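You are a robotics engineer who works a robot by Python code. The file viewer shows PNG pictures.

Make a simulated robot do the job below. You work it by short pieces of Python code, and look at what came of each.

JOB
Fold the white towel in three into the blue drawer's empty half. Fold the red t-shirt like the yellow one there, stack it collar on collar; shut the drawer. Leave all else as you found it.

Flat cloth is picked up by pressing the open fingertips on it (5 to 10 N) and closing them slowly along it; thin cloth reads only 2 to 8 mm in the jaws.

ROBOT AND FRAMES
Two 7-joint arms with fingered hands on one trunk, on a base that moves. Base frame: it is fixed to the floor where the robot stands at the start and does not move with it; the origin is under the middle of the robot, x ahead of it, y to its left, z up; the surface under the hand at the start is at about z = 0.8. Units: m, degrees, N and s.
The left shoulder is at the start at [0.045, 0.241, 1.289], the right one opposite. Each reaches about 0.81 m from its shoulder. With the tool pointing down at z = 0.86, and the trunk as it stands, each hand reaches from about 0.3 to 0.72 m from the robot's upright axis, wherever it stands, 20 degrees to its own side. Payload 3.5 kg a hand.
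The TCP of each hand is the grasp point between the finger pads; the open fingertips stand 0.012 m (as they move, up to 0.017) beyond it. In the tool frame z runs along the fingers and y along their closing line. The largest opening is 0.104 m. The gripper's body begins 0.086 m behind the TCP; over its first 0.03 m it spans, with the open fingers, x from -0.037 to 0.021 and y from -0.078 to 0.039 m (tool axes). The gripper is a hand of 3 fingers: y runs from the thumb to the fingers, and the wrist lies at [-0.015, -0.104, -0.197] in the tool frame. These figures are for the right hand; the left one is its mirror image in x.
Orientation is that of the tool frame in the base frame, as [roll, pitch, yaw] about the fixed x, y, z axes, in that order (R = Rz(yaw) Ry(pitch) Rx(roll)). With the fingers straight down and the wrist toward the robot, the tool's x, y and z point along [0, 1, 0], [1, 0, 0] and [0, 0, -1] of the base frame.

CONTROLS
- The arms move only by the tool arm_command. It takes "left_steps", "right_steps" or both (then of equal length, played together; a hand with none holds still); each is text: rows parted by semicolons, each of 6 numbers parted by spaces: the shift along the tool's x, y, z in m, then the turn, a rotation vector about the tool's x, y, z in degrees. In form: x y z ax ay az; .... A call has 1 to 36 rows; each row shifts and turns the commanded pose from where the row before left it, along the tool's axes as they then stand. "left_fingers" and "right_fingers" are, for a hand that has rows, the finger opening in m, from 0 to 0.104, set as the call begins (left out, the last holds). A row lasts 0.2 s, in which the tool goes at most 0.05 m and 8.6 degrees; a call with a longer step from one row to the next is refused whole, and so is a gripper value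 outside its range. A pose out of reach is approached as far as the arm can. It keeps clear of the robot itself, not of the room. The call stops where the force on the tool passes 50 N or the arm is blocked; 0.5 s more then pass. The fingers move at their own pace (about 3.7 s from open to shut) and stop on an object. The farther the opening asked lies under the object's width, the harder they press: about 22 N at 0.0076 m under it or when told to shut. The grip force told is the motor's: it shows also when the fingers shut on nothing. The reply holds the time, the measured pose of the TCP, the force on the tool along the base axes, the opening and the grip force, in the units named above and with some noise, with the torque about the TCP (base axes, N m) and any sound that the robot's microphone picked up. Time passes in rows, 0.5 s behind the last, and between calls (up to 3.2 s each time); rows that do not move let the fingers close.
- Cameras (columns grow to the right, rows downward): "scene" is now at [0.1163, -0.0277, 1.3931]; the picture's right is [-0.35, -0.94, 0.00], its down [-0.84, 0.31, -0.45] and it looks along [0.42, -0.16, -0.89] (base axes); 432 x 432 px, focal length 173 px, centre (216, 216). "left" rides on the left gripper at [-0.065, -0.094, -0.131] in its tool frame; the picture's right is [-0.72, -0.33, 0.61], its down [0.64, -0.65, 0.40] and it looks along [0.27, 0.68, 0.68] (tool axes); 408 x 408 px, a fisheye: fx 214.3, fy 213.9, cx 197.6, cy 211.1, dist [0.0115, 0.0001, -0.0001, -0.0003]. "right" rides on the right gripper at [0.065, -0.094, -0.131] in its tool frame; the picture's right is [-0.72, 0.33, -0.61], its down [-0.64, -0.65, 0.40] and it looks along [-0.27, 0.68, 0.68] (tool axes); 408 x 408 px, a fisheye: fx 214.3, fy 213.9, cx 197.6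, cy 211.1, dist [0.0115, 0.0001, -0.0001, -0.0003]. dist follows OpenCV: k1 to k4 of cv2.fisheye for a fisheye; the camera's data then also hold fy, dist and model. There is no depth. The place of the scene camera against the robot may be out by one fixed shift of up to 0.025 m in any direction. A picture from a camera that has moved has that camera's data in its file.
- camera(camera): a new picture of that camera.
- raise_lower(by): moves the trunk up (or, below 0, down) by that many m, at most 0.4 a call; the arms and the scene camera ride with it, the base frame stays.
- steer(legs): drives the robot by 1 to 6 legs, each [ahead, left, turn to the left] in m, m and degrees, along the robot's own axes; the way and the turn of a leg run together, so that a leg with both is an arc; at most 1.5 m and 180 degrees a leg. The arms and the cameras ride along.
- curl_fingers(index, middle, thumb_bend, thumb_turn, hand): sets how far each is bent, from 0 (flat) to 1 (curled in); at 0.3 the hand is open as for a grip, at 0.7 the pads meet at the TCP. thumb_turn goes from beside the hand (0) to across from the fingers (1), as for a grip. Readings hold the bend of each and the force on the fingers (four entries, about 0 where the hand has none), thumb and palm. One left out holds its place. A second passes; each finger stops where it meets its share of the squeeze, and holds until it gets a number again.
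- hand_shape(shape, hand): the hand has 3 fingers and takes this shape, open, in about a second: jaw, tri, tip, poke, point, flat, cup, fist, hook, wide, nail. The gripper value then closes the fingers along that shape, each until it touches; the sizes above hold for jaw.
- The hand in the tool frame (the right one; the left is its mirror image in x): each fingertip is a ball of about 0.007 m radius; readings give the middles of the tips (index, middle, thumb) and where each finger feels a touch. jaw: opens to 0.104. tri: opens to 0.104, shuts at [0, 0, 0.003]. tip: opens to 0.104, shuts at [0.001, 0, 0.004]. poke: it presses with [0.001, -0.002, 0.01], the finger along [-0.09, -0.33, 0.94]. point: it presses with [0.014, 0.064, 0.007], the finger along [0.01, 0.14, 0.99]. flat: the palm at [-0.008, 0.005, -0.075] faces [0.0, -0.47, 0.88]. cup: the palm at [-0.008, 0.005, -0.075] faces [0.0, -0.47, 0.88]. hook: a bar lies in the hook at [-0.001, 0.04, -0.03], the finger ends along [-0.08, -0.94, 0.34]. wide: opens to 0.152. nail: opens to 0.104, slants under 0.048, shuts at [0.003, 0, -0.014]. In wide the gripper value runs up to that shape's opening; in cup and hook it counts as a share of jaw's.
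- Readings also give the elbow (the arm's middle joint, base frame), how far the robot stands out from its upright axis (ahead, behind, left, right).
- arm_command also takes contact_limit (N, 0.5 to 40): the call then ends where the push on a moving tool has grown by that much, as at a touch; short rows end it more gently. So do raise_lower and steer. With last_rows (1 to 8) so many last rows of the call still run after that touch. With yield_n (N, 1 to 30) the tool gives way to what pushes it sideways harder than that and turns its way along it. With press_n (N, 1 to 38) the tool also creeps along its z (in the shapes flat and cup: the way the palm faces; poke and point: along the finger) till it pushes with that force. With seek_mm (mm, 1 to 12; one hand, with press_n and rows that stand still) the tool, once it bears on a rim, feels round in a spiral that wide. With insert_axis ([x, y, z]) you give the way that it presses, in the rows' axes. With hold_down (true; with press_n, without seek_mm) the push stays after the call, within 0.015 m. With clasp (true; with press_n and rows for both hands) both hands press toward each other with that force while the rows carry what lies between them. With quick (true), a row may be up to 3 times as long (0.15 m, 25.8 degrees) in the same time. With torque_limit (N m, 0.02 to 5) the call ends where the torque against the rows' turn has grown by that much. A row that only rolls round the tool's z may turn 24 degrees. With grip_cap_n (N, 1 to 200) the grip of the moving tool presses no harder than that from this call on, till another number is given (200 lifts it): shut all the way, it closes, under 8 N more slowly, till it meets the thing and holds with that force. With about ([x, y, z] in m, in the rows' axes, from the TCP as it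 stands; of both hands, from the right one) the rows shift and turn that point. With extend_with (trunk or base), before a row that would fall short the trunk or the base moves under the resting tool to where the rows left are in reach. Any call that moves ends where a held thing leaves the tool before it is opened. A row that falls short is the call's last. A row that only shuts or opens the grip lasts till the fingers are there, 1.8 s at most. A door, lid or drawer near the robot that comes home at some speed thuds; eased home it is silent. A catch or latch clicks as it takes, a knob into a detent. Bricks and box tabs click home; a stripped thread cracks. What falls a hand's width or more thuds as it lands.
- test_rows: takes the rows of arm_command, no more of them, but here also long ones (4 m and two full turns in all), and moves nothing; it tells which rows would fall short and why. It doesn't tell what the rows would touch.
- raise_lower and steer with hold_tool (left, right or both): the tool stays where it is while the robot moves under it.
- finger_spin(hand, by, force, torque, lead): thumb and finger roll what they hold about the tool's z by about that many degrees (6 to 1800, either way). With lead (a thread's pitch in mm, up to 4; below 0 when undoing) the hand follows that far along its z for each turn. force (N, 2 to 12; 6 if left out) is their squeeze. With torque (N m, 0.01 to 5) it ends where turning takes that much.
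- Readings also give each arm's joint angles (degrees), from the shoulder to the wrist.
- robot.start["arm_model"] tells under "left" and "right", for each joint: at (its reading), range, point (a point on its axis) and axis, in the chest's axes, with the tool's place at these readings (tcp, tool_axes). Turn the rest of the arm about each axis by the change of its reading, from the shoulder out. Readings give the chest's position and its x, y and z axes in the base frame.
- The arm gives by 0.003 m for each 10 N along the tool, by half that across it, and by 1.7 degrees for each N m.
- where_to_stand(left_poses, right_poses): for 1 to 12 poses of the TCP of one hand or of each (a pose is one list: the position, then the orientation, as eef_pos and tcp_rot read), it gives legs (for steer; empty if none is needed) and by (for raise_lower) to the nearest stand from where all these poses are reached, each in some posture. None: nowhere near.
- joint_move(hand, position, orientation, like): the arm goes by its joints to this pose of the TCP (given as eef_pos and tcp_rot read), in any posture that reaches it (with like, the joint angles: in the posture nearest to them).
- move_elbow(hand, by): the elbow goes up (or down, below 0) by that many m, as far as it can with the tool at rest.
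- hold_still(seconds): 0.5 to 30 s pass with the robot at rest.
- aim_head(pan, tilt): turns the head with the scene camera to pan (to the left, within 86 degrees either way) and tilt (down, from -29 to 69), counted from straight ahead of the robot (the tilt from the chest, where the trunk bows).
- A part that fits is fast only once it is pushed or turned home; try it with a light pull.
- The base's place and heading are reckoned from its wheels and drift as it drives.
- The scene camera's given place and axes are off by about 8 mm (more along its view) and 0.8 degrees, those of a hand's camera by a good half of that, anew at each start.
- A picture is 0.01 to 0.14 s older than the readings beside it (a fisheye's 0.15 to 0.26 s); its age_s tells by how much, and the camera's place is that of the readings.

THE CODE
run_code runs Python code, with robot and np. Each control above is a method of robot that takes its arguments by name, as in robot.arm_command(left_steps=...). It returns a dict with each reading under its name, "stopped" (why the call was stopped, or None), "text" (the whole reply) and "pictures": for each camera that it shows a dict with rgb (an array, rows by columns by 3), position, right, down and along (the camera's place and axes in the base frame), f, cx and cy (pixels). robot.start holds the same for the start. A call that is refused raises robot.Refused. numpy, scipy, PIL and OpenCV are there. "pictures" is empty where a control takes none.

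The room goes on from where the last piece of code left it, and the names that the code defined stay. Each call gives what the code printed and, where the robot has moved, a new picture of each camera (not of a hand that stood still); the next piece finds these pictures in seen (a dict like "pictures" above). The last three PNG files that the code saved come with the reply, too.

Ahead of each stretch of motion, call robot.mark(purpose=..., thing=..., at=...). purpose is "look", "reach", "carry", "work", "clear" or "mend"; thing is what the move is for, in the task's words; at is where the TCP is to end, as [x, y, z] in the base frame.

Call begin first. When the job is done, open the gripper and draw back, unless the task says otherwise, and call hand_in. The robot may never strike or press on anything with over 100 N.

Request:
begin()

```text
The code runs in /workdir/runs/start0.
clock: 0.0
left_eef_pos: [0.3441, -0.0424, 0.9936]
left_tcp_rot: [180.0, 0.0, 90.0]
left_force: [0.0, 0.0, 0.0]
left_wrist_torque: [0.0, 0.0, 0.0]
left_grip_width: 0.1036
left_finger_force: 0.1
left_shape: jaw
left_bend: [0.3, 0.3, 0.3, 0.97]
left_finger forces: [0.1, 0.0, 0.1, 0.0, 0.0, 0.0]
left_fingertips: [[-0.0062, 0.0578, 0.0033], [0.0108, 0.0588, 0.003], [0.0002, -0.0592, 0.0017]]
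left_joint angles: [24.4, -7.4, -58.8, 118.8, -20.0, -114.9, 48.6]
left_elbow: [0.162, 0.177, 1.016]
right_eef_pos: [0.3625, -0.4266, 0.9146]
right_tcp_rot: [179.9, 0.1, 90.0]
right_force: [0.0, 0.0, 0.0]
right_wrist_torque: [0.0, 0.0, 0.0]
right_grip_width: 0.1036
right_finger_force: 0.2
right_shape: jaw
right_bend: [0.3, 0.3, 0.3, 0.97]
right_finger forces: [0.0, 0.0, 0.0, 0.0, 0.1, 0.1]
right_fingertips: [[0.0061, 0.058, 0.0029], [-0.0115, 0.0595, 0.0039], [-0.0007, -0.0588, 0.0032]]
right_joint angles: [-24.4, 49.9, 17.9, 119.7, 43.4, -57.7, 14.1]
right_elbow: [-0.02, -0.477, 1.111]
trunk travel left (down, up): [-0.384, 0.37]
robot x, y, heading: [0.0047, -0.0052, -0.2]
stands out: [0.44, 0.24, 0.3, 0.55]
chest position: [0.0252, 0.0, 1.2899]
chest axes: [[0.9975, 0.0, -0.0701], [0.0, 1.0, 0.0], [0.0701, 0.0, 0.9975]]
head pan, tilt: [-20.5, 63.3]
at 0 s; pictures: scene, right, left
```

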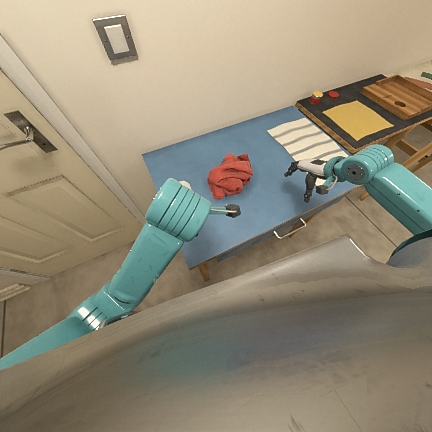

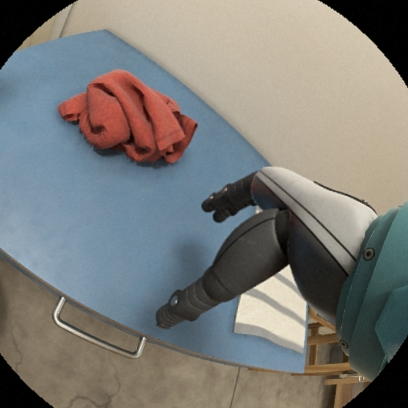

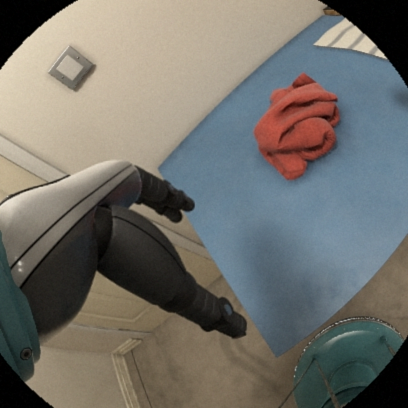

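```python
import numpy as np, cv2, os
from PIL import Image
print(os.getcwd())
s=robot.start
print(s.keys())
for k,v in s['pictures'].items():
    print(k,{a:(b if a!='rgb' else b.shape) for a,b in v.items()})
print(s['arm_model'])
def up(p,name,k=3,box=None):
    im=p['rgb'] if isinstance(p,dict) else p
    if box: im=im[box[1]:box[3],box[0]:box[2]]
    Image.fromarray(im).resize((int(im.shape[1]*k),int(im.shape[0]*k)),Image.LANCZOS).save(name)
up(s['pictures']['scene'],'a.png',4,(120,60,432,300))
up(s['pictures']['right'],'b.png',2.5)
up(s['pictures']['left'],'c.png',2.5)
print([m for m in dir(robot) if not m.startswith('_')])
```

```text
/workdir/runs/start0
dict_keys(['stopped', 'text', 'clock', 'left_eef_pos', 'left_tcp_rot', 'left_force', 'left_wrist_torque', 'left_grip_width', 'left_finger_force', 'left_shape', 'left_bend', 'left_finger forces', 'left_fingertips', 'left_joint angles', 'left_elbow', 'right_eef_pos', 'right_tcp_rot', 'right_force', 'right_wrist_torque', 'right_grip_width', 'right_finger_force', 'right_shape', 'right_bend', 'right_finger forces', 'right_fingertips', 'right_joint angles', 'right_elbow', 'trunk travel left (down, up)', 'robot x, y, heading', 'stands out', 'chest position', 'chest axes', 'head pan, tilt', 'pictures', 'arm_model'])
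scene {'position': array([ 0.1163, -0.0277,  1.3931]), 'right': array([-0.351 , -0.9364,  0.    ]), 'down': array([-0.8362,  0.3134, -0.45  ]), 'along': array([ 0.4214, -0.1579, -0.893 ]), 'f': 172.8, 'cx': 216.0, 'cy': 216.0, 'age_s': 0.025, 'rgb': (432, 432, 3)}
right {'position': array([ 0.2684, -0.3609,  1.0453]), 'right': array([ 0.3241, -0.7187,  0.6152]), 'down': array([-0.6524, -0.6407, -0.4049]), 'along': array([ 0.6851, -0.2701, -0.6765]), 'f': 214.3, 'cx': 197.6, 'cy': 211.1, 'fy': 213.9, 'dist': array([ 0.0115,  0.0001, -0.0001, -0.0003]), 'model': 'fisheye', 'age_s': 0.236, 'rgb': (408, 408, 3)}
left {'position': array([ 0.2508, -0.1076,  1.1257]), 'right': array([-0.3265, -0.7182, -0.6145]), 'down': array([-0.652 ,  0.6418, -0.4037]), 'along': array([ 0.6843,  0.2688, -0.6778]), 'f': 214.3, 'cx': 197.6, 'cy': 211.1, 'fy': 213.9, 'dist': array([ 0.0115,  0.0001, -0.0001, -0.0003]), 'model': 'fisheye', 'age_s': 0.216, 'rgb': (408, 408, 3)}
{'left': {'at': [24.37, -7.44, -58.8, 118.83, -19.96, -114.94, 48.62], 'range': [[-66.0, 170.0], [-23.0, 147.0], [-147.0, 147.0], [2.0, 144.0], [-164.0, 164.0], [-115.0, 115.0], [-172.0, 172.0]], 'point': [[0.02, 0.1735, 0.0], [0.02, 0.2405, 0.0], [0.057, 0.2288, -0.0817], [0.1556, 0.1771, -0.2634], [0.1875, 0.1015, -0.2184], [0.2208, -0.0274, -0.0837], [0.2569, -0.0274, -0.1252]], 'axis': [[0.0, -1.0, 0.0], [0.9109, 0.0, 0.4127], [-0.4092, 0.1295, 0.9032], [-0.8068, -0.5136, -0.2919], [-0.176, 0.6806, -0.7112], [-0.5659, -0.6611, -0.4926], [-0.6562, -0.0006, 0.7546]], 'slides': [False, False, False, False, False, False, False], 'tcp': [0.3388, -0.0424, -0.2732], 'tool_axes': [[-0.0004, 1.0, 0.0005], [0.9976, 0.0003, 0.0699], [0.0699, 0.0005, -0.9976]]}, 'right': {'at': [-24.35, 49.89, 17.91, 119.66, 43.44, -57.67, 14.1], 'range':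 [[-66.0, 170.0], [-23.0, 147.0], [-147.0, 147.0], [2.0, 144.0], [-164.0, 164.0], [-115.0, 115.0], [-172.0, 172.0]], 'point': [[0.02, -0.1735, 0.0], [0.02, -0.2405, 0.0], [-0.004, -0.3097, -0.0531], [-0.0324, -0.4769, -0.1821], [0.061, -0.4804, -0.1872], [0.2444, -0.4414, -0.1615], [0.2806, -0.4414, -0.2029]], 'axis': [[0.0, -1.0, 0.0], [-0.911, 0.0, 0.4124], [-0.2656, -0.7649, -0.5869], [0.0199, -0.613, 0.7899], [0.969, 0.2064, 0.1357], [0.1838, -0.9695, 0.1622], [0.6577, -0.0014, -0.7533]], 'slides': [False, False, False, False, False, False, False], 'tcp': [0.3628, -0.4266, -0.3508], 'tool_axes': [[-0.0002, 1.0, -0.002], [0.9974, 0.0004, 0.072], [0.072, -0.002, -0.9974]]}}
['Refused', 'start']
at 0 s; pictures: a.png, b.png, c.png
```

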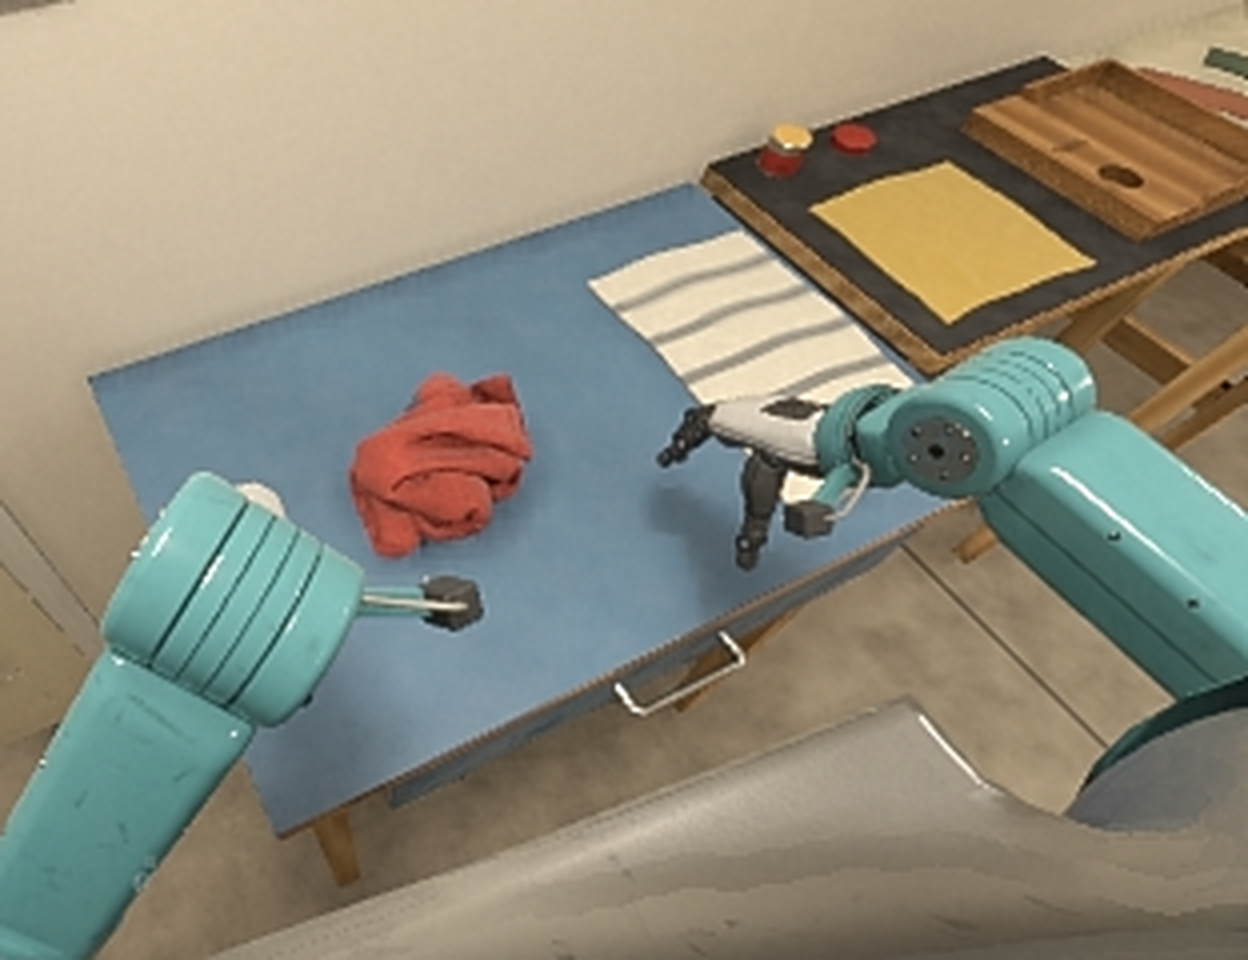

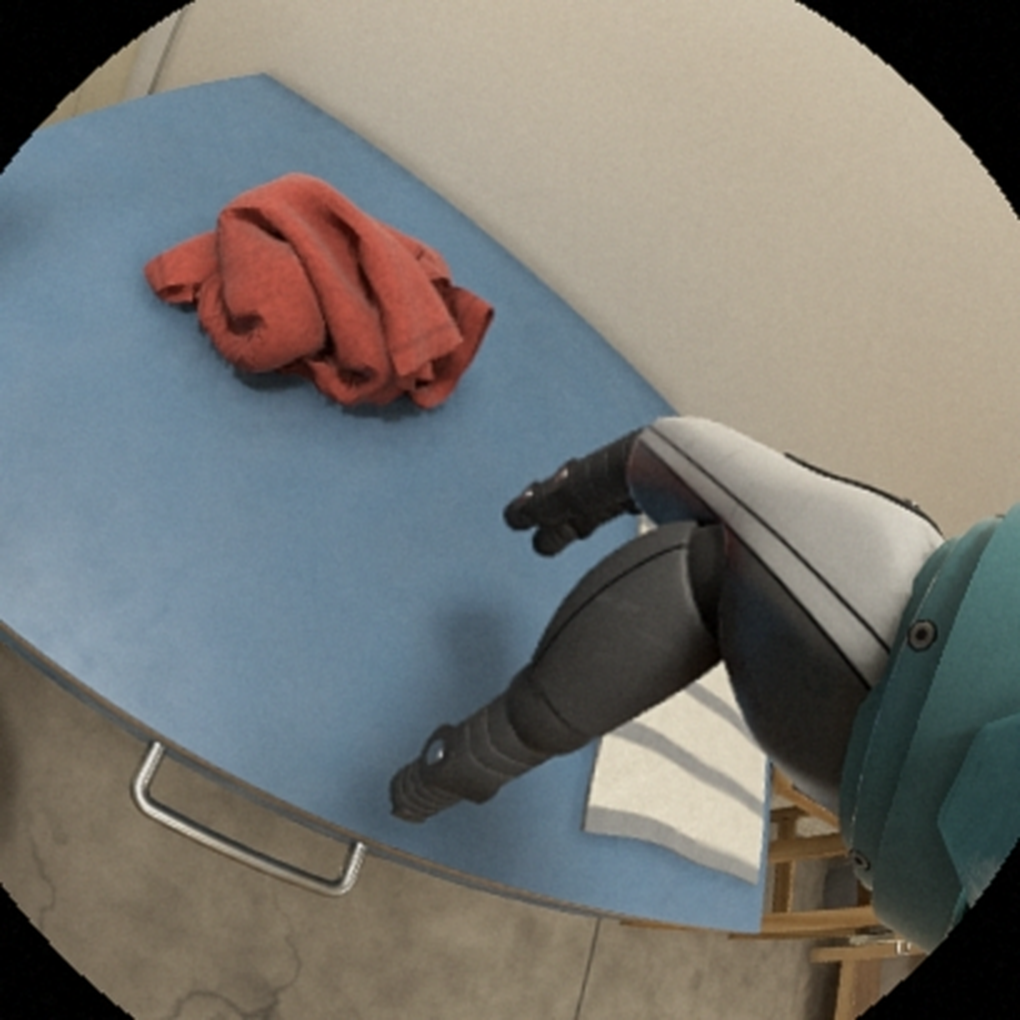

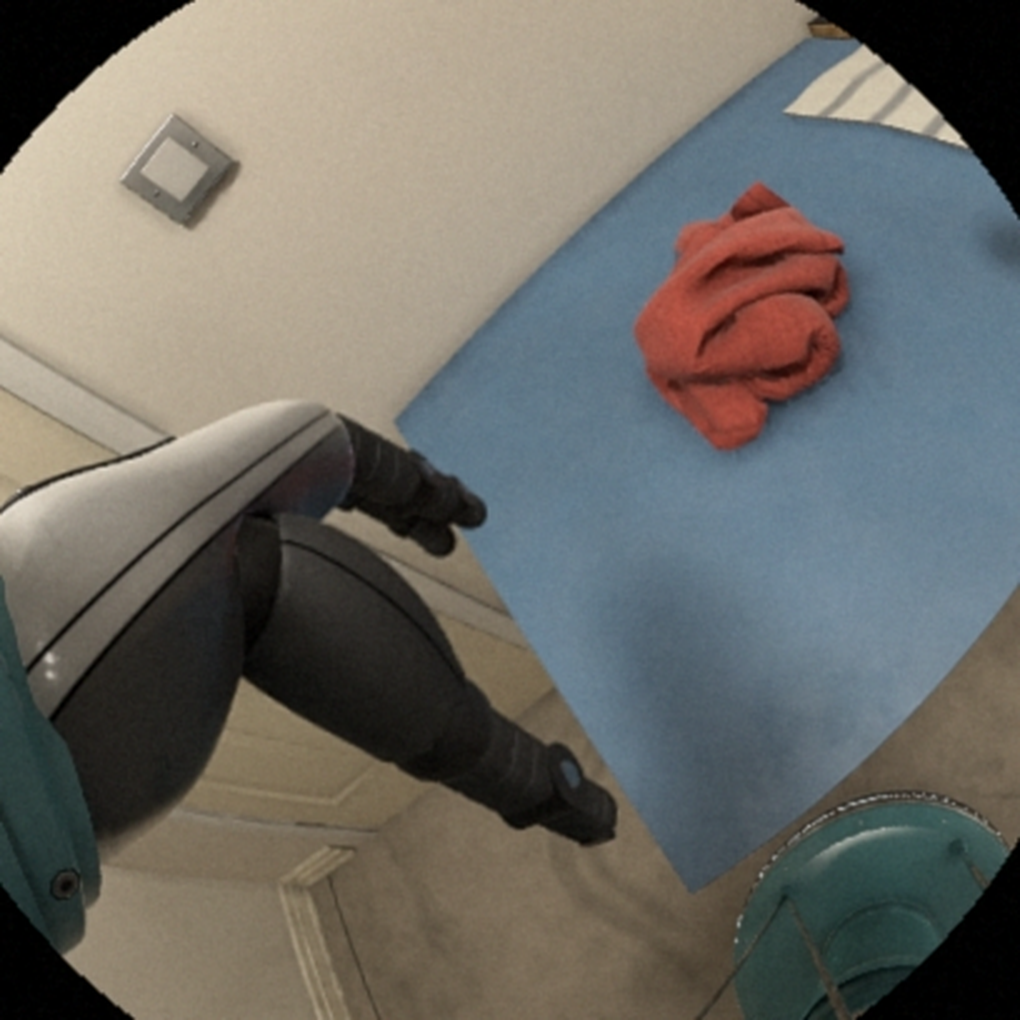

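```python
from scipy.spatial.transform import Rotation as Rot
from PIL import ImageDraw
def proj(p,P):
    P=np.asarray(P,float); d=P-np.asarray(p['position'])
    x=d@np.asarray(p['right']); y=d@np.asarray(p['down']); z=d@np.asarray(p['along'])
    if p.get('model')=='fisheye':
        r=np.hypot(x,y); th=np.arctan2(r,z); k=p['dist']
        td=th*(1+k[0]*th**2+k[1]*th**4+k[2]*th**6+k[3]*th**8)
        s=td/np.maximum(r,1e-9)
        return np.stack([p['cx']+p['f']*x*s,p['cy']+p['fy']*y*s],-1)
    zz=np.where(z>1e-3,z,1e-3)
    return np.stack([p['cx']+p['f']*x/zz,p['cy']+p['f']*y/zz],-1)
def ray(p,u,v):
    if p.get('model')=='fisheye':
        a=(u-p['cx'])/p['f']; b=(v-p['cy'])/p['fy']; td=np.hypot(a,b); k=p['dist']; th=td
        for _ in range(10): th=td/(1+k[0]*th**2+k[1]*th**4+k[2]*th**6+k[3]*th**8)
        s=np.sin(th)/max(td,1e-9); x,y,z=a*s,b*s,np.cos(th)
    else:
        x,y,z=(u-p['cx'])/p['f'],(v-p['cy'])/p['f'],1
    d=x*np.asarray(p['right'])+y*np.asarray(p['down'])+z*np.asarray(p['along'])
    return d/np.linalg.norm(d)
def onz(p,u,v,z):
    d=ray(p,u,v); o=np.asarray(p['position']); return o+d*(z-o[2])/d[2]
def tri(*obs):
    A=np.zeros((3,3)); b=np.zeros(3)
    for p,u,v in obs:
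        d=ray(p,u,v); M=np.eye(3)-np.outer(d,d); A+=M; b+=M@np.asarray(p['position'])
    X=np.linalg.solve(A,b)
    return X.round(4),[ (proj(p,X)-[u,v]).round(1) for p,u,v in obs]
def ortho(p,z=0.8,xr=(0.15,0.85),yr=(-0.95,0.15),s=1000,name=None,grid=0.05,pts=None):
    # picture: up = +x, left = +y
    H=int((xr[1]-xr[0])*s); W=int((yr[1]-yr[0])*s)
    X=xr[1]-(np.arange(H)+.5)/s; Y=yr[1]-(np.arange(W)+.5)/s
    XX,YY=np.meshgrid(X,Y,indexing='ij')
    uv=proj(p,np.stack([XX,YY,np.full_like(XX,z)],-1)).astype(np.float32)
    im=cv2.remap(p['rgb'],uv[...,0],uv[...,1],cv2.INTER_CUBIC)
    if name:
        I=Image.fromarray(im); D=ImageDraw.Draw(I,'RGBA')
        if grid:
            for x in np.arange(np.ceil(xr[0]/grid-1e-6)*grid,xr[1],grid):
                r=(xr[1]-x)*s; D.line([(0,r),(W,r)],fill=(255,255,255,55)); D.text((2,r-11),'%.2f'%x,fill=(255,255,0,255))
            for y in np.arange(np.ceil(yr[0]/grid-1e-6)*grid,yr[1],grid):
                c=(yr[1]-y)*s; D.line([(c,0),(c,H)],fill=(255,255,255,55)); D.text((c+2,2),'%.2f'%y,fill=(255,255,0,255))
        if pts is not None:
            for q in pts:
                r=(xr[1]-q[0])*s; c=(yr[1]-q[1])*s; D.ellipse([c-3,r-3,c+3,r+3],outline=(0,255,0,255))
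        I.save(name)
    return im
S0=s['pictures']
sc,rc,lc=S0['scene'],S0['right'],S0['left']
# far-left corner
print(tri((sc,120+89/4-.5,60+378/4-.5),(rc,265/2.5-.5,73/2.5-.5),(lc,396/2.5-.5,424/2.5-.5)))
print(tri((sc,120+276/4-.5,60+835/4-.5),(lc,692/2.5-.5,892/2.5-.5)))
print(tri((sc,120+588/4-.5,60+284/4-.5),(lc,784/2.5-.5,112/2.5-.5)))
print('handle',tri((sc,120+638/4-.5,60+711/4-.5),(rc,140/2.5-.5,800/2.5-.5)),tri((sc,120+743/4-.5,60+661/4-.5),(rc,340/2.5-.5,888/2.5-.5)))
ortho(sc,name='a.png');ortho(rc,name='b.png');ortho(lc,name='c.png');
```

```text
(array([0.8457, 0.0793, 0.7929]), [array([-0.2, -2. ]), array([-1.5, -0.3]), array([1.7, 1.1])])
(array([0.2479, 0.0219, 0.7813]), [array([0.5, 0.4]), array([-1.3, -0.5])])
(array([ 0.7084, -0.5033,  0.8504]), [array([0.2, 0.1]), array([-0.4,  0. ])])
handle (array([ 0.2616, -0.3792,  0.6698]), [array([0., 0.]), array([-0., -0.])]) (array([ 0.2798, -0.5403,  0.6411]), [array([-0.3, -0.1]), array([0.2, 0.8])])
at 0 s; pictures: a.png, b.png, c.png
```

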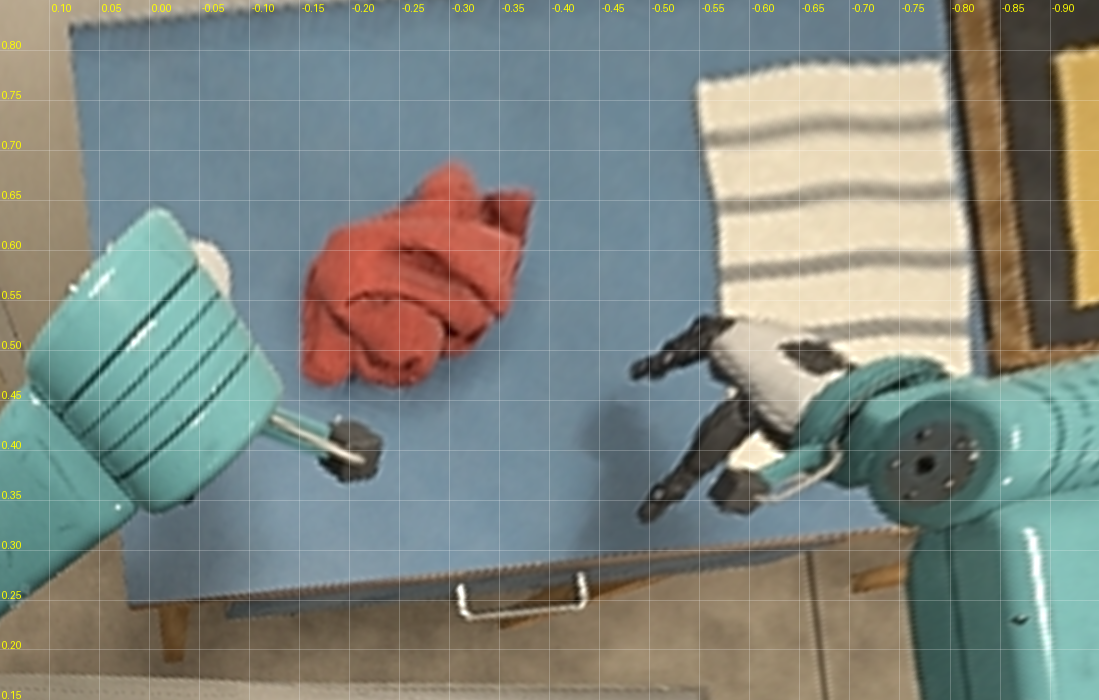

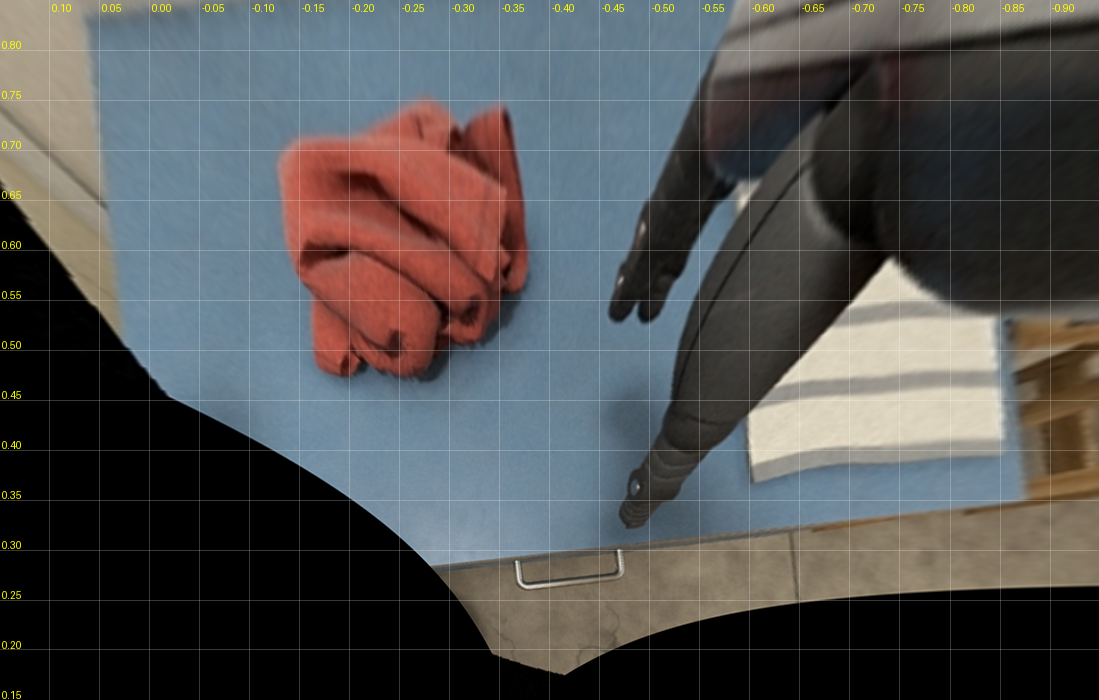

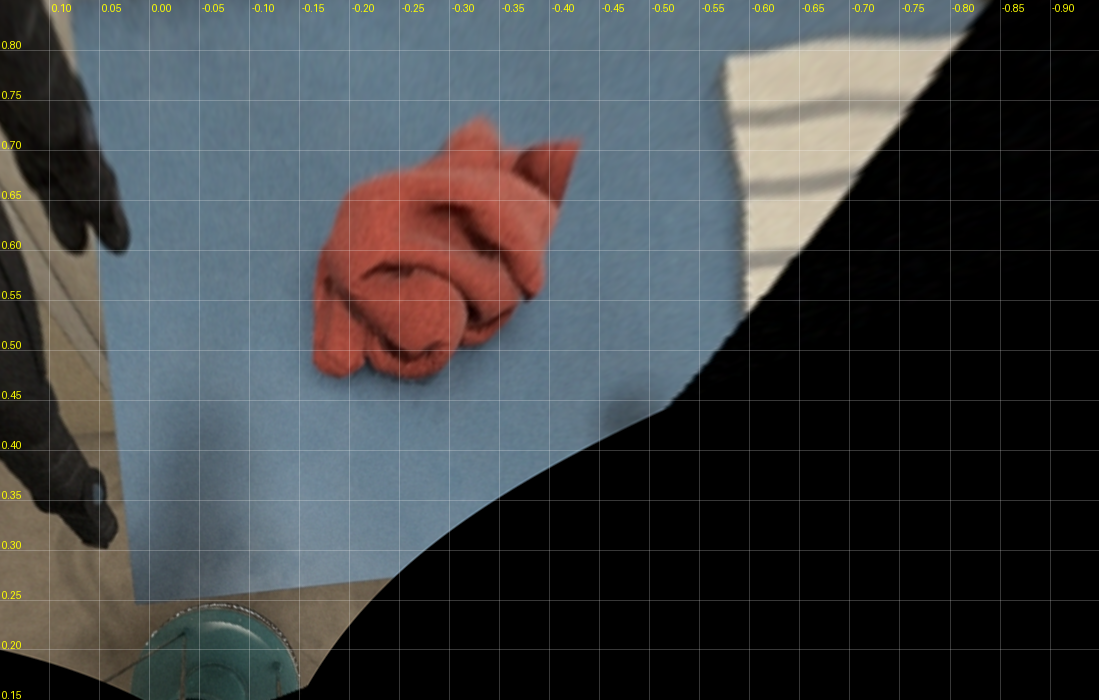

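```python
import time
def P6(p,yaw=90): return list(p)+[180,0,yaw]
r=robot.where_to_stand(left_poses=[P6((0.76,-0.59,0.81),96),P6((0.39,-0.62,0.81),96)],right_poses=[P6((0.78,-0.79,0.81),96),P6((0.41,-0.82,0.81),96)])
print(r['text'] if 'text' in r else r)
t=time.time()
r=robot.camera(camera='scene'); print(time.time()-t, r.keys()); print(r['text'])
up(r['pictures']['scene'],'a.png',2.5)
```

```text
legs: None
by: None
0.31114745140075684 dict_keys(['stopped', 'text', 'taken', 'pictures'])
taken
at 0 s; pictures: scene, a.png
```

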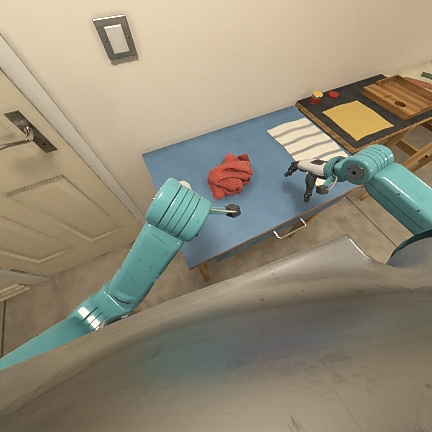

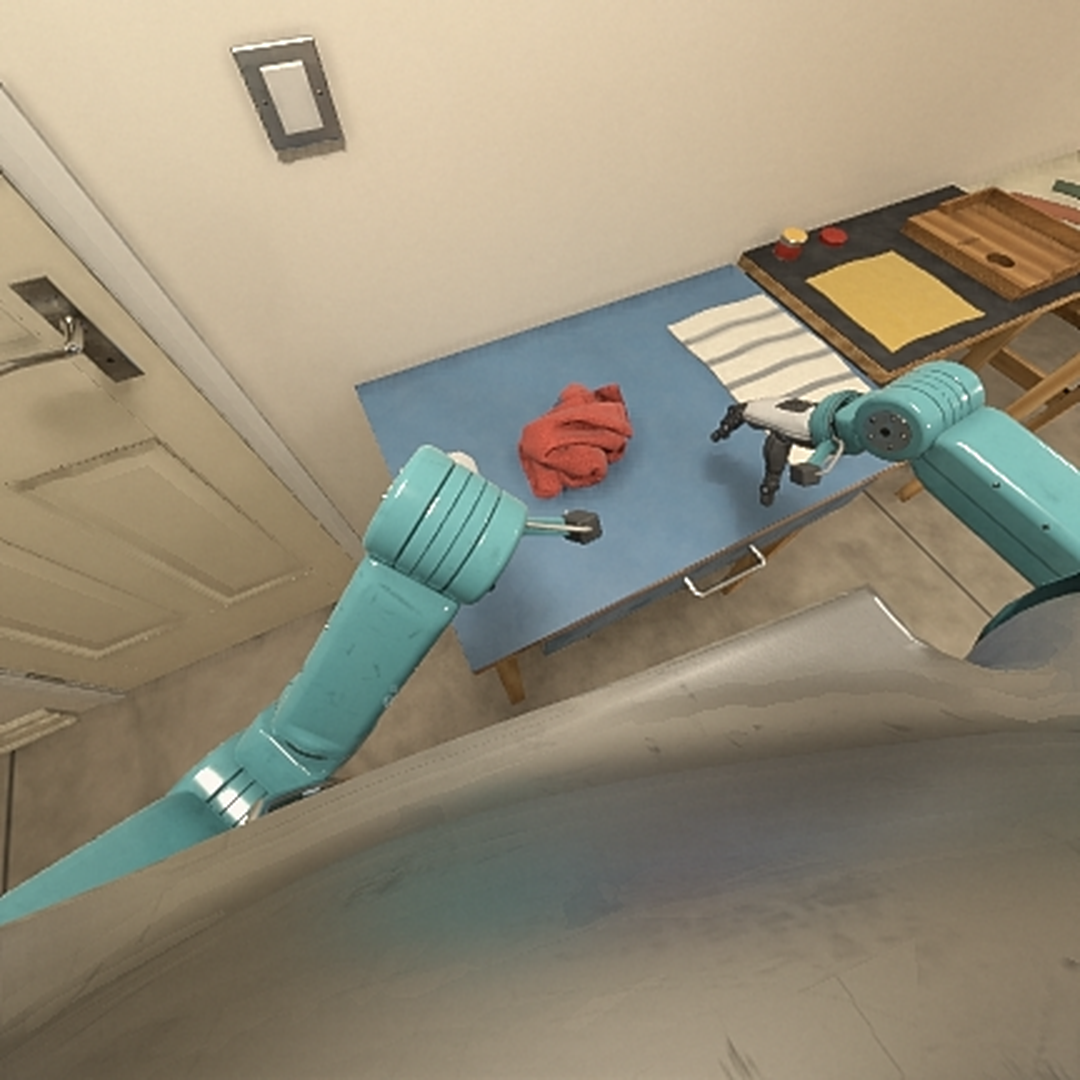

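```python
from scipy.optimize import least_squares
AM=s['arm_model']
def rodr(a,t):
    a=np.asarray(a,float); a=a/np.linalg.norm(a); K=np.array([[0,-a[2],a[1]],[a[2],0,-a[0]],[-a[1],a[0],0]])
    return np.eye(3)+np.sin(t)*K+(1-np.cos(t))*K@K
def fk_chest(h,q,allpts=False):
    m=AM[h]; R=np.eye(3); t=np.zeros(3); pts=[];ax=[]
    for i in range(7):
        p=np.array(m['point'][i]); pts.append(R@p+t); ax.append(R@np.array(m['axis'][i]))
        Ri=rodr(m['axis'][i],np.radians(q[i]-m['at'][i]))
        t=R@(p-Ri@p)+t; R=R@Ri
    P=R@np.array(m['tcp'])+t; Q=R@np.array(m['tool_axes']).T
    return (P,Q,np.array(pts),np.array(ax)) if allpts else (P,Q)
def ik(h,P,Q,cp,cR,q0=None,margin=3,iters=80):
    Pc=cR.T@(np.asarray(P)-cp); Qc=cR.T@Q
    rg=np.array(AM[h]['range'],float); lo=rg[:,0]+margin; hi=rg[:,1]-margin
    q=np.clip(np.array(q0 if q0 is not None else [10,30,0,90,0,-50,0],float),lo,hi)
    for it in range(iters):
        p,R,pts,ax=fk_chest(h,q,True)
        e=np.r_[Pc-p,0.2*Rot.from_matrix(Qc@R.T).as_rotvec()]
        if np.linalg.norm(e)<2e-4: break
        J=np.vstack([np.cross(ax,p-pts).T,0.2*ax.T])
        for _ in range(2):
            dq=J.T@np.linalg.solve(J@J.T+2e-4*np.eye(6),e)
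            bad=((q<=lo)&(dq<0))|((q>=hi)&(dq>0))
            if not bad.any(): break
            J=J.copy(); J[:,bad]=0
        dq=np.degrees(dq); dq*=min(1,15/np.abs(dq).max())
        q=np.clip(q+dq,lo,hi)
    return q,np.linalg.norm(e)
def RPY(r): return Rot.from_euler('xyz',r,degrees=True).as_matrix()
def rpy(R): return Rot.from_matrix(R).as_euler('xyz',degrees=True)
cp=np.array(s['chest position']); cR=np.array(s['chest axes']).T
for h in ('left','right'):
    P,Q=fk_chest(h,s[h+'_joint angles']); print(cp+cR@P,rpy(cR@Q))
for dz in (0,-0.1,-0.2):
  print('dz',dz)
  for x in np.arange(0.75,0.19,-0.05):
    row=''
    for y in np.arange(0.3,-0.61,-0.05):
        q,e=ik('right',[x,y,0.81],RPY([180,0,90]),cp+[0,0,dz],cR)
        row+=' .' if e>2e-3 else ' #'
    print('%.2f'%x,row)
```

```text
[ 0.34442883 -0.04212333  0.99355948] [ 1.79943549e+02 -8.87572322e-02  9.00338702e+01]
[ 0.3621459  -0.42652706  0.91436089] [1.79944998e+02 1.61636851e-01 9.00559325e+01]
dz 0
0.75  . . . . . . . . . . . . . . . . . . .
0.70  . . . . . . . . . . . . . . . . . . .
0.65  . . . . . . . . . # # # # . . . . . .
0.60  . . . . . . # # # # # # # # # # . . .
0.55  . . . . . # # # # # # # # # # # # . .
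0.50  . . . . # # # # # # # # # # # # # # #
0.45  . . . # # # # # # # # # # # # # # # #
0.40  . . . # # # # # # # # # # # # # # # #
0.35  . . . # # # # # # # # # # # # # # # #
0.30  . . . # # # # # # # # # # # # # # # #
0.25  . . . # # # # # # # # # # # # # # # #
0.20  . . . # # # # # # # # # # # # # # # #
dz -0.1
0.75  . . . . . . . . . . . . . . . . . . .
0.70  . . . . . . . . . # # # # . . . . . .
0.65  . . . . . . # # # # # # # # # # . . .
0.60  . . . . . # # # # # # # # # # # # # .
0.55  . . . . # # # # # # # # # # # # # # #
0.50  . . . # # # # # # # # # # # # # # # #
0.45  . . . # # # # # # # # # # # # # # # #
0.40  . . . # # # # # # # # # # # # # # # #
0.35  . . . # # # # # # # # # # # # # # # #
0.30  . . . # # # # # # # . . # # # # # # #
0.25  . . . # # # # # . . . . . . # # # # #
0.20  . . . # # # # # . . . . . . # # # # #
dz -0.2
0.75  . . . . . . . . . . . . . . . . . . .
0.70  . . . . . . . # # # # # # # # . . . .
0.65  . . . . . # # # # # # # # # # # # . .
0.60  . . . . # # # # # # # # # # # # # # .
0.55  . . . # # # # # # # # # # # # # # # #
0.50  . . . # # # # # # # # # # # # # # # #
0.45  . . . # # # # # # # # # # # # # # # #
0.40  . . . # # # # # # # # # # # # # # # #
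0.35  . . . . # # # # # . . . . # # # # # #
0.30  . . . . . # # . . . . . . . . # # # #
0.25  . . . . . # # . . . . . . . . # # # #
0.20  . . . . . # . . . . . . . . . . # # #
at 0 s; pictures: none, as the robot has not moved
```

```python
for nm,(u,v) in dict(legL=(120+348/4,60+884/4),legR=(120+683/4,60+708/4),trestle=(120+962/4,60+558/4)).items():
    print(nm,onz(sc,u-.5,v-.5,0).round(3))
def wts(**k):
    try:
        r=robot.where_to_stand(**k); return r['legs'],r['by']
    except Exception as e: return str(e)
print(wts(left_poses=[P6((0.76,-0.59,0.81),75)],right_poses=[P6((0.78,-0.79,0.81),115)]))
print(wts(left_poses=[P6((0.76,-0.59,0.81),96)],right_poses=[P6((0.78,-0.79,0.81),96)]))
print(wts(left_poses=[P6((0.39,-0.62,0.81),96)],right_poses=[P6((0.41,-0.82,0.81),96)]))
print(wts(right_poses=[P6((0.78,-0.79,0.81),96)]))
print(wts(left_poses=[P6((0.76,-0.59,0.81),96)]))
for x in (0.7,0.75,0.8,0.85,0.9):
    print(x,wts(left_poses=[P6((x,-0.15,0.81),96)],right_poses=[P6((x+0.04,-0.55,0.81),96)]))
```

```text
legL [ 0.285 -0.014  0.   ]
legR [ 0.369 -0.798  0.   ]
trestle [ 0.463 -1.618  0.   ]
([[0.15, -0.6, 0.0]], -0.2)
([[0.15, -0.6, 0.0]], -0.2)
([[0.075, -0.45, 0.0]], -0.1)
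([[0.15, -0.525, 0.0], [0.0, 0.0, 15.0]], -0.1)
([[0.15, -0.6, 0.0]], -0.2)
0.7 ([[0.15, -0.3, 0.0]], -0.1)
0.75 ([[0.15, -0.3, 0.0]], -0.1)
0.8 ([[0.15, -0.3, 0.0]], -0.1)
0.85 (None, None)
0.9 (None, None)
at 0 s; pictures: scene
```

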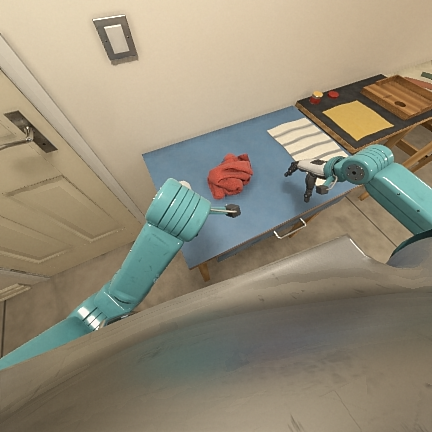

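```python
for y in (-0.2,-0.4,-0.55,-0.7,-0.85,-1.1):
  out=[]
  for x in (0.72,0.78,0.82,0.86):
    out.append((x,wts(left_poses=[P6((x,y+0.12,0.81),85)],right_poses=[P6((x+0.02,y-0.12,0.81),105)])))
  print(y,out)
print(wts(left_poses=[P6((-0.2,-0.1,0.81),85)],right_poses=[P6((-0.2,-0.4,0.81),105)]))
```

```text
-0.2 [(0.72, ([[0.075, -0.225, 0.0]], -0.2)), (0.78, ([[0.375, 0.3, 0.0], [0.0, 0.0, -30.0]], -0.3)), (0.82, ([[0.45, 0.3, 0.0], [0.0, 0.0, -30.0]], -0.3)), (0.86, ([[0.45, 0.3, 0.0], [0.0, 0.0, -30.0]], -0.3))]
-0.4 [(0.72, ([[0.15, -0.3, 0.0]], -0.1)), (0.78, ([[0.15, -0.6, 0.0], [0.0, 0.0, 15.0]], -0.2)), (0.82, ([[0.15, -0.6, 0.0], [0.0, 0.0, 15.0]], -0.2)), (0.86, (None, None))]
-0.55 [(0.72, ([[0.15, -0.525, 0.0]], -0.1)), (0.78, ([[0.15, -0.6, 0.0]], -0.2)), (0.82, ([[0.15, -0.6, 0.0]], -0.2)), (0.86, ([[0.15, -0.6, 0.0]], -0.2))]
-0.7 [(0.72, ([[0.15, -0.6, 0.0]], -0.2)), (0.78, ([[0.15, -0.6, 0.0]], -0.2)), (0.82, ([[0.15, -0.675, 0.0]], -0.2)), (0.86, ([[0.15, -0.675, 0.0]], -0.2))]
-0.85 [(0.72, ([[0.15, -0.675, 0.0]], -0.2)), (0.78, ([[0.075, -0.825, 0.0]], -0.3)), (0.82, ([[0.3, -1.125, 0.0], [0.0, 0.0, 15.0]], -0.2)), (0.86, ([[0.3, -1.125, 0.0], [0.0, 0.0, 15.0]], -0.2))]
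-1.1 [(0.72, ([[0.15, -0.975, 0.0]], -0.2)), (0.78, ([[0.15, -1.05, 0.0]], -0.2)), (0.82, ([[0.15, -1.05, 0.0]], -0.3)), (0.86, ([[0.3, -1.125, 0.0]], -0.1))]
([[-0.075, -0.075, 0.0]], -0.1)
at 0 s; pictures: scene
```

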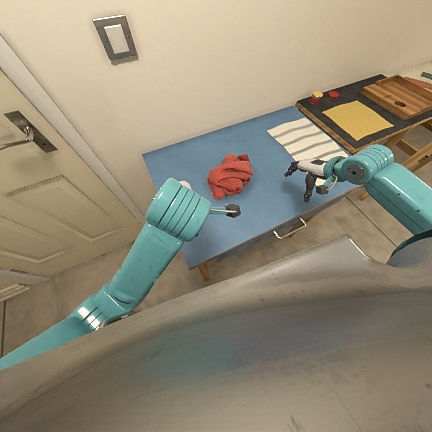

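```python
from scipy.spatial.transform import Slerp
from scipy.interpolate import PchipInterpolator
ST=dict(s); LOG=[]
def upd(r):
    for k,v in r.items():
        if k not in('pictures','text'): ST[k]=v
    LOG.append({k:v for k,v in r.items() if k!='pictures'})
    return r
def pose(h): return np.array(ST[h+'_eef_pos'],float),RPY(ST[h+'_tcp_rot'])
def show(r=None,hs=('left','right')):
    if r is not None and r.get('stopped'): print('STOPPED:',r['stopped'])
    if r is not None:
        for l in r['text'].split('\n'):
            if not l.startswith(('left_','right_','clock','trunk travel','robot x','stands out','chest ','head pan')): print('  |',l)
    for h in hs:
        print(h[0].upper(),ST[h+'_eef_pos'],ST[h+'_tcp_rot'],'F',ST[h+'_force'],'w',ST[h+'_grip_width'],'g',ST[h+'_finger_force'],'el',ST[h+'_elbow'],'q',ST[h+'_joint angles'])
    print('t',ST['clock'],'base',ST['robot x, y, heading'],'chest',ST['chest position'],'pitch %.1f'%np.degrees(np.arcsin(-ST['chest axes'][0][2])))
def ori(yaw=90,pitch=0,side=0):
    # yaw as in rpy; pitch>0: fingers lean away from the wrist side (forward); side: lean about the closing line
    return RPY([180,0,yaw])@Rot.from_euler('x',-pitch,degrees=True).as_matrix()@Rot.from_euler('y',side,degrees=True).as_matrix()
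def plan(way,vmax=0.04,wmax=7.5,n=None,ease=True):
    # way: {hand:[(pos,R),...]} with equal counts; returns {hand:[(pos,R) per row]}
    W={}
    for h,w in way.items():
        p0,R0=pose(h); L=[(p0,R0)]
        for p,R in w: L.append((L[-1][0] if p is None else np.array(p,float),L[-1][1] if R is None else R))
        W[h]=L
    m=len(next(iter(W.values())))
    seg=np.array([max(max(np.linalg.norm(L[i+1][0]-L[i][0])/vmax,np.degrees(Rot.from_matrix(L[i][1].T@L[i+1][1]).magnitude())/wmax,1e-3) for L in W.values()) for i in range(m-1)])
    T=np.r_[0,np.cumsum(seg)]
    N=n or max(1,int(np.ceil(T[-1]+(1.5 if ease else 0))))
    while True:
        wgt=np.ones(N)
        if ease and N>=4: wgt[0]=0.55; wgt[-1]=0.4; wgt[-2]=0.8
        t=np.minimum(np.cumsum(wgt)/wgt.sum()*T[-1],T[-1])
        out={}; ok=True
        for h,L in W.items():
            P=PchipInterpolator(T,np.array([a for a,b in L]))(t)
            R=Slerp(T,Rot.from_matrix([b for a,b in L]))(t).as_matrix()
            out[h]=list(zip(P,R))
            PP=np.vstack([L[0][0],P]); RR=[L[0][1]]+list(R)
            if np.linalg.norm(np.diff(PP,axis=0),axis=1).max()>0.0495 or max(np.degrees(Rot.from_matrix(RR[i].T@RR[i+1]).magnitude()) for i in range(N))>8.5: ok=False
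        if ok: return out
        N+=1
def rows(path,p,R):
    o=[]
    for P,Q in path:
        d=R.T@(P-p); a=Rot.from_matrix(R.T@Q).as_rotvec(degrees=True)
        o.append('%.5f %.5f %.5f %.3f %.3f %.3f'%(*d,*a)); p,R=P,Q
    return ';'.join(o)
def test(left=None,right=None,**k):
    way={h:w for h,w in(('left',left),('right',right)) if w}
    pl=plan(way,**k)
    r=robot.test_rows(**{h+'_steps':rows(pl[h][:36],*pose(h)) for h in pl}); print(len(next(iter(pl.values()))),'rows:',r['text']); return r
def mv(left=None,right=None,lf=None,rf=None,vmax=0.04,wmax=7.5,n=None,ease=True,quiet=False,**k):
    way={h:w for h,w in(('left',left),('right',right)) if w}
    pl=plan(way,vmax,wmax,n,ease); N=len(next(iter(pl.values())))
    cur={h:pose(h) for h in pl}
    for i in range(0,N,36):
        a={h+'_steps':rows(pl[h][i:i+36],*cur[h]) for h in pl}
        if i==0:
            if lf is not None: a['left_fingers']=lf
            if rf is not None: a['right_fingers']=rf
        r=upd(robot.arm_command(**a,**k))
        cur={h:pl[h][min(i+35,N-1)] for h in pl}
        if r['stopped']: break
    if not quiet: show(r,tuple(pl))
    return r
def snap(c,n=3):
    ps=[robot.camera(camera=c)['pictures'][c] for _ in range(n)]
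    p=dict(ps[-1]); p['rgb']=np.mean([q['rgb'] for q in ps],0).round().astype(np.uint8); return p
robot.mark(purpose='reach',thing='white towel',at=[0.47,-0.68,0.99])
r=upd(robot.steer(legs=[[0.125,-0.635,0]])); show(r)
r=upd(robot.aim_head(pan=0,tilt=60)); print(r['text'])
```

```text
L [0.471, -0.6673, 0.9937] [180.0, 0.0, 90.5] F [-0.5, 0.0, 0.2] w 0.1036 g 0.0 el [0.288, -0.45, 1.016] q [24.4, -7.4, -58.8, 118.8, -20.0, -114.9, 48.6]
R [0.4924, -1.0514, 0.9148] [179.9, 0.1, 90.5] F [0.0, 0.9, -0.2] w 0.1036 g 0.0 el [0.111, -1.105, 1.111] q [-24.4, 49.9, 17.9, 119.7, 43.5, -57.7, 14.1]
t 3.7 base [0.1224, -0.6308, 0.4] chest [0.1518, -0.6272, 1.2899] pitch 4.0
clock: 4.9
left_eef_pos: [0.4713, -0.6679, 0.9936]
left_tcp_rot: [180.0, 0.0, 90.5]
left_force: [0.0, 0.2, -0.1]
left_wrist_torque: [-0.03, 0.01, -0.02]
left_grip_width: 0.1036
left_finger_force: 0.1
left_shape: jaw
left_bend: [0.3, 0.3, 0.3, 0.97]
left_finger forces: [0.0, 0.0, 0.0, 0.0, 0.0, 0.1]
left_fingertips: [[-0.0062, 0.0578, 0.0033], [0.0108, 0.0588, 0.003], [0.0002, -0.0592, 0.0017]]
left_joint angles: [24.4, -7.4, -58.8, 118.8, -20.0, -114.9, 48.6]
left_elbow: [0.288, -0.45, 1.016]
right_eef_pos: [0.4927, -1.052, 0.9146]
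right_tcp_rot: [179.9, 0.1, 90.5]
right_force: [0.1, 0.6, 0.2]
right_wrist_torque: [-0.09, 0.04, -0.04]
right_grip_width: 0.1036
right_finger_force: 0.1
right_shape: jaw
right_bend: [0.3, 0.3, 0.3, 0.97]
right_finger forces: [0.1, 0.0, 0.0, 0.1, 0.0, 0.1]
right_fingertips: [[0.0061, 0.058, 0.0029], [-0.0115, 0.0595, 0.0039], [-0.0007, -0.0588, 0.0032]]
right_joint angles: [-24.4, 49.9, 17.9, 119.7, 43.4, -57.7, 14.1]
right_elbow: [0.111, -1.105, 1.11]
trunk travel left (down, up): [-0.384, 0.37]
robot x, y, heading: [0.1225, -0.6311, 0.4]
stands out: [0.44, 0.24, 0.3, 0.55]
chest position: [0.1522, -0.628, 1.2899]
chest axes: [[0.9975, 0.0077, -0.0701], [-0.0077, 1.0, 0.0], [0.0701, 0.0006, 0.9975]]
head pan, tilt: [0.0, 60.1]
at 5 s; pictures: scene, right, left
```

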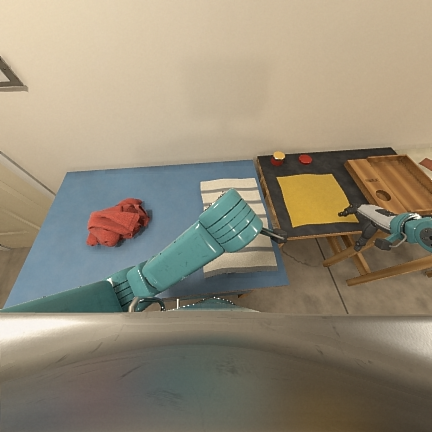

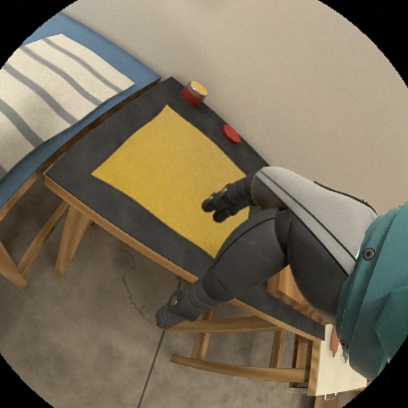

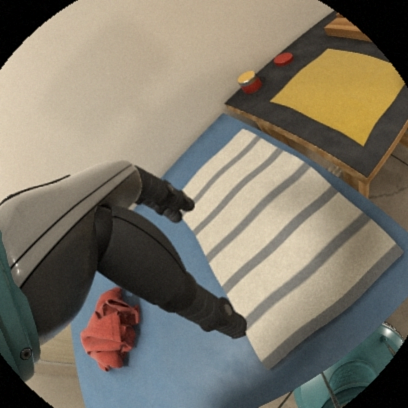

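```python
S1={c:snap(c) for c in('scene','left','right')}
up(S1['scene'],'a.png',6,(170,140,330,300)); up(S1['left'],'b.png',4,(150,90,408,390)); up(S1['right'],'c.png',5,(0,0,220,220))
```

```text
at 5 s; pictures: a.png, b.png, c.png
```

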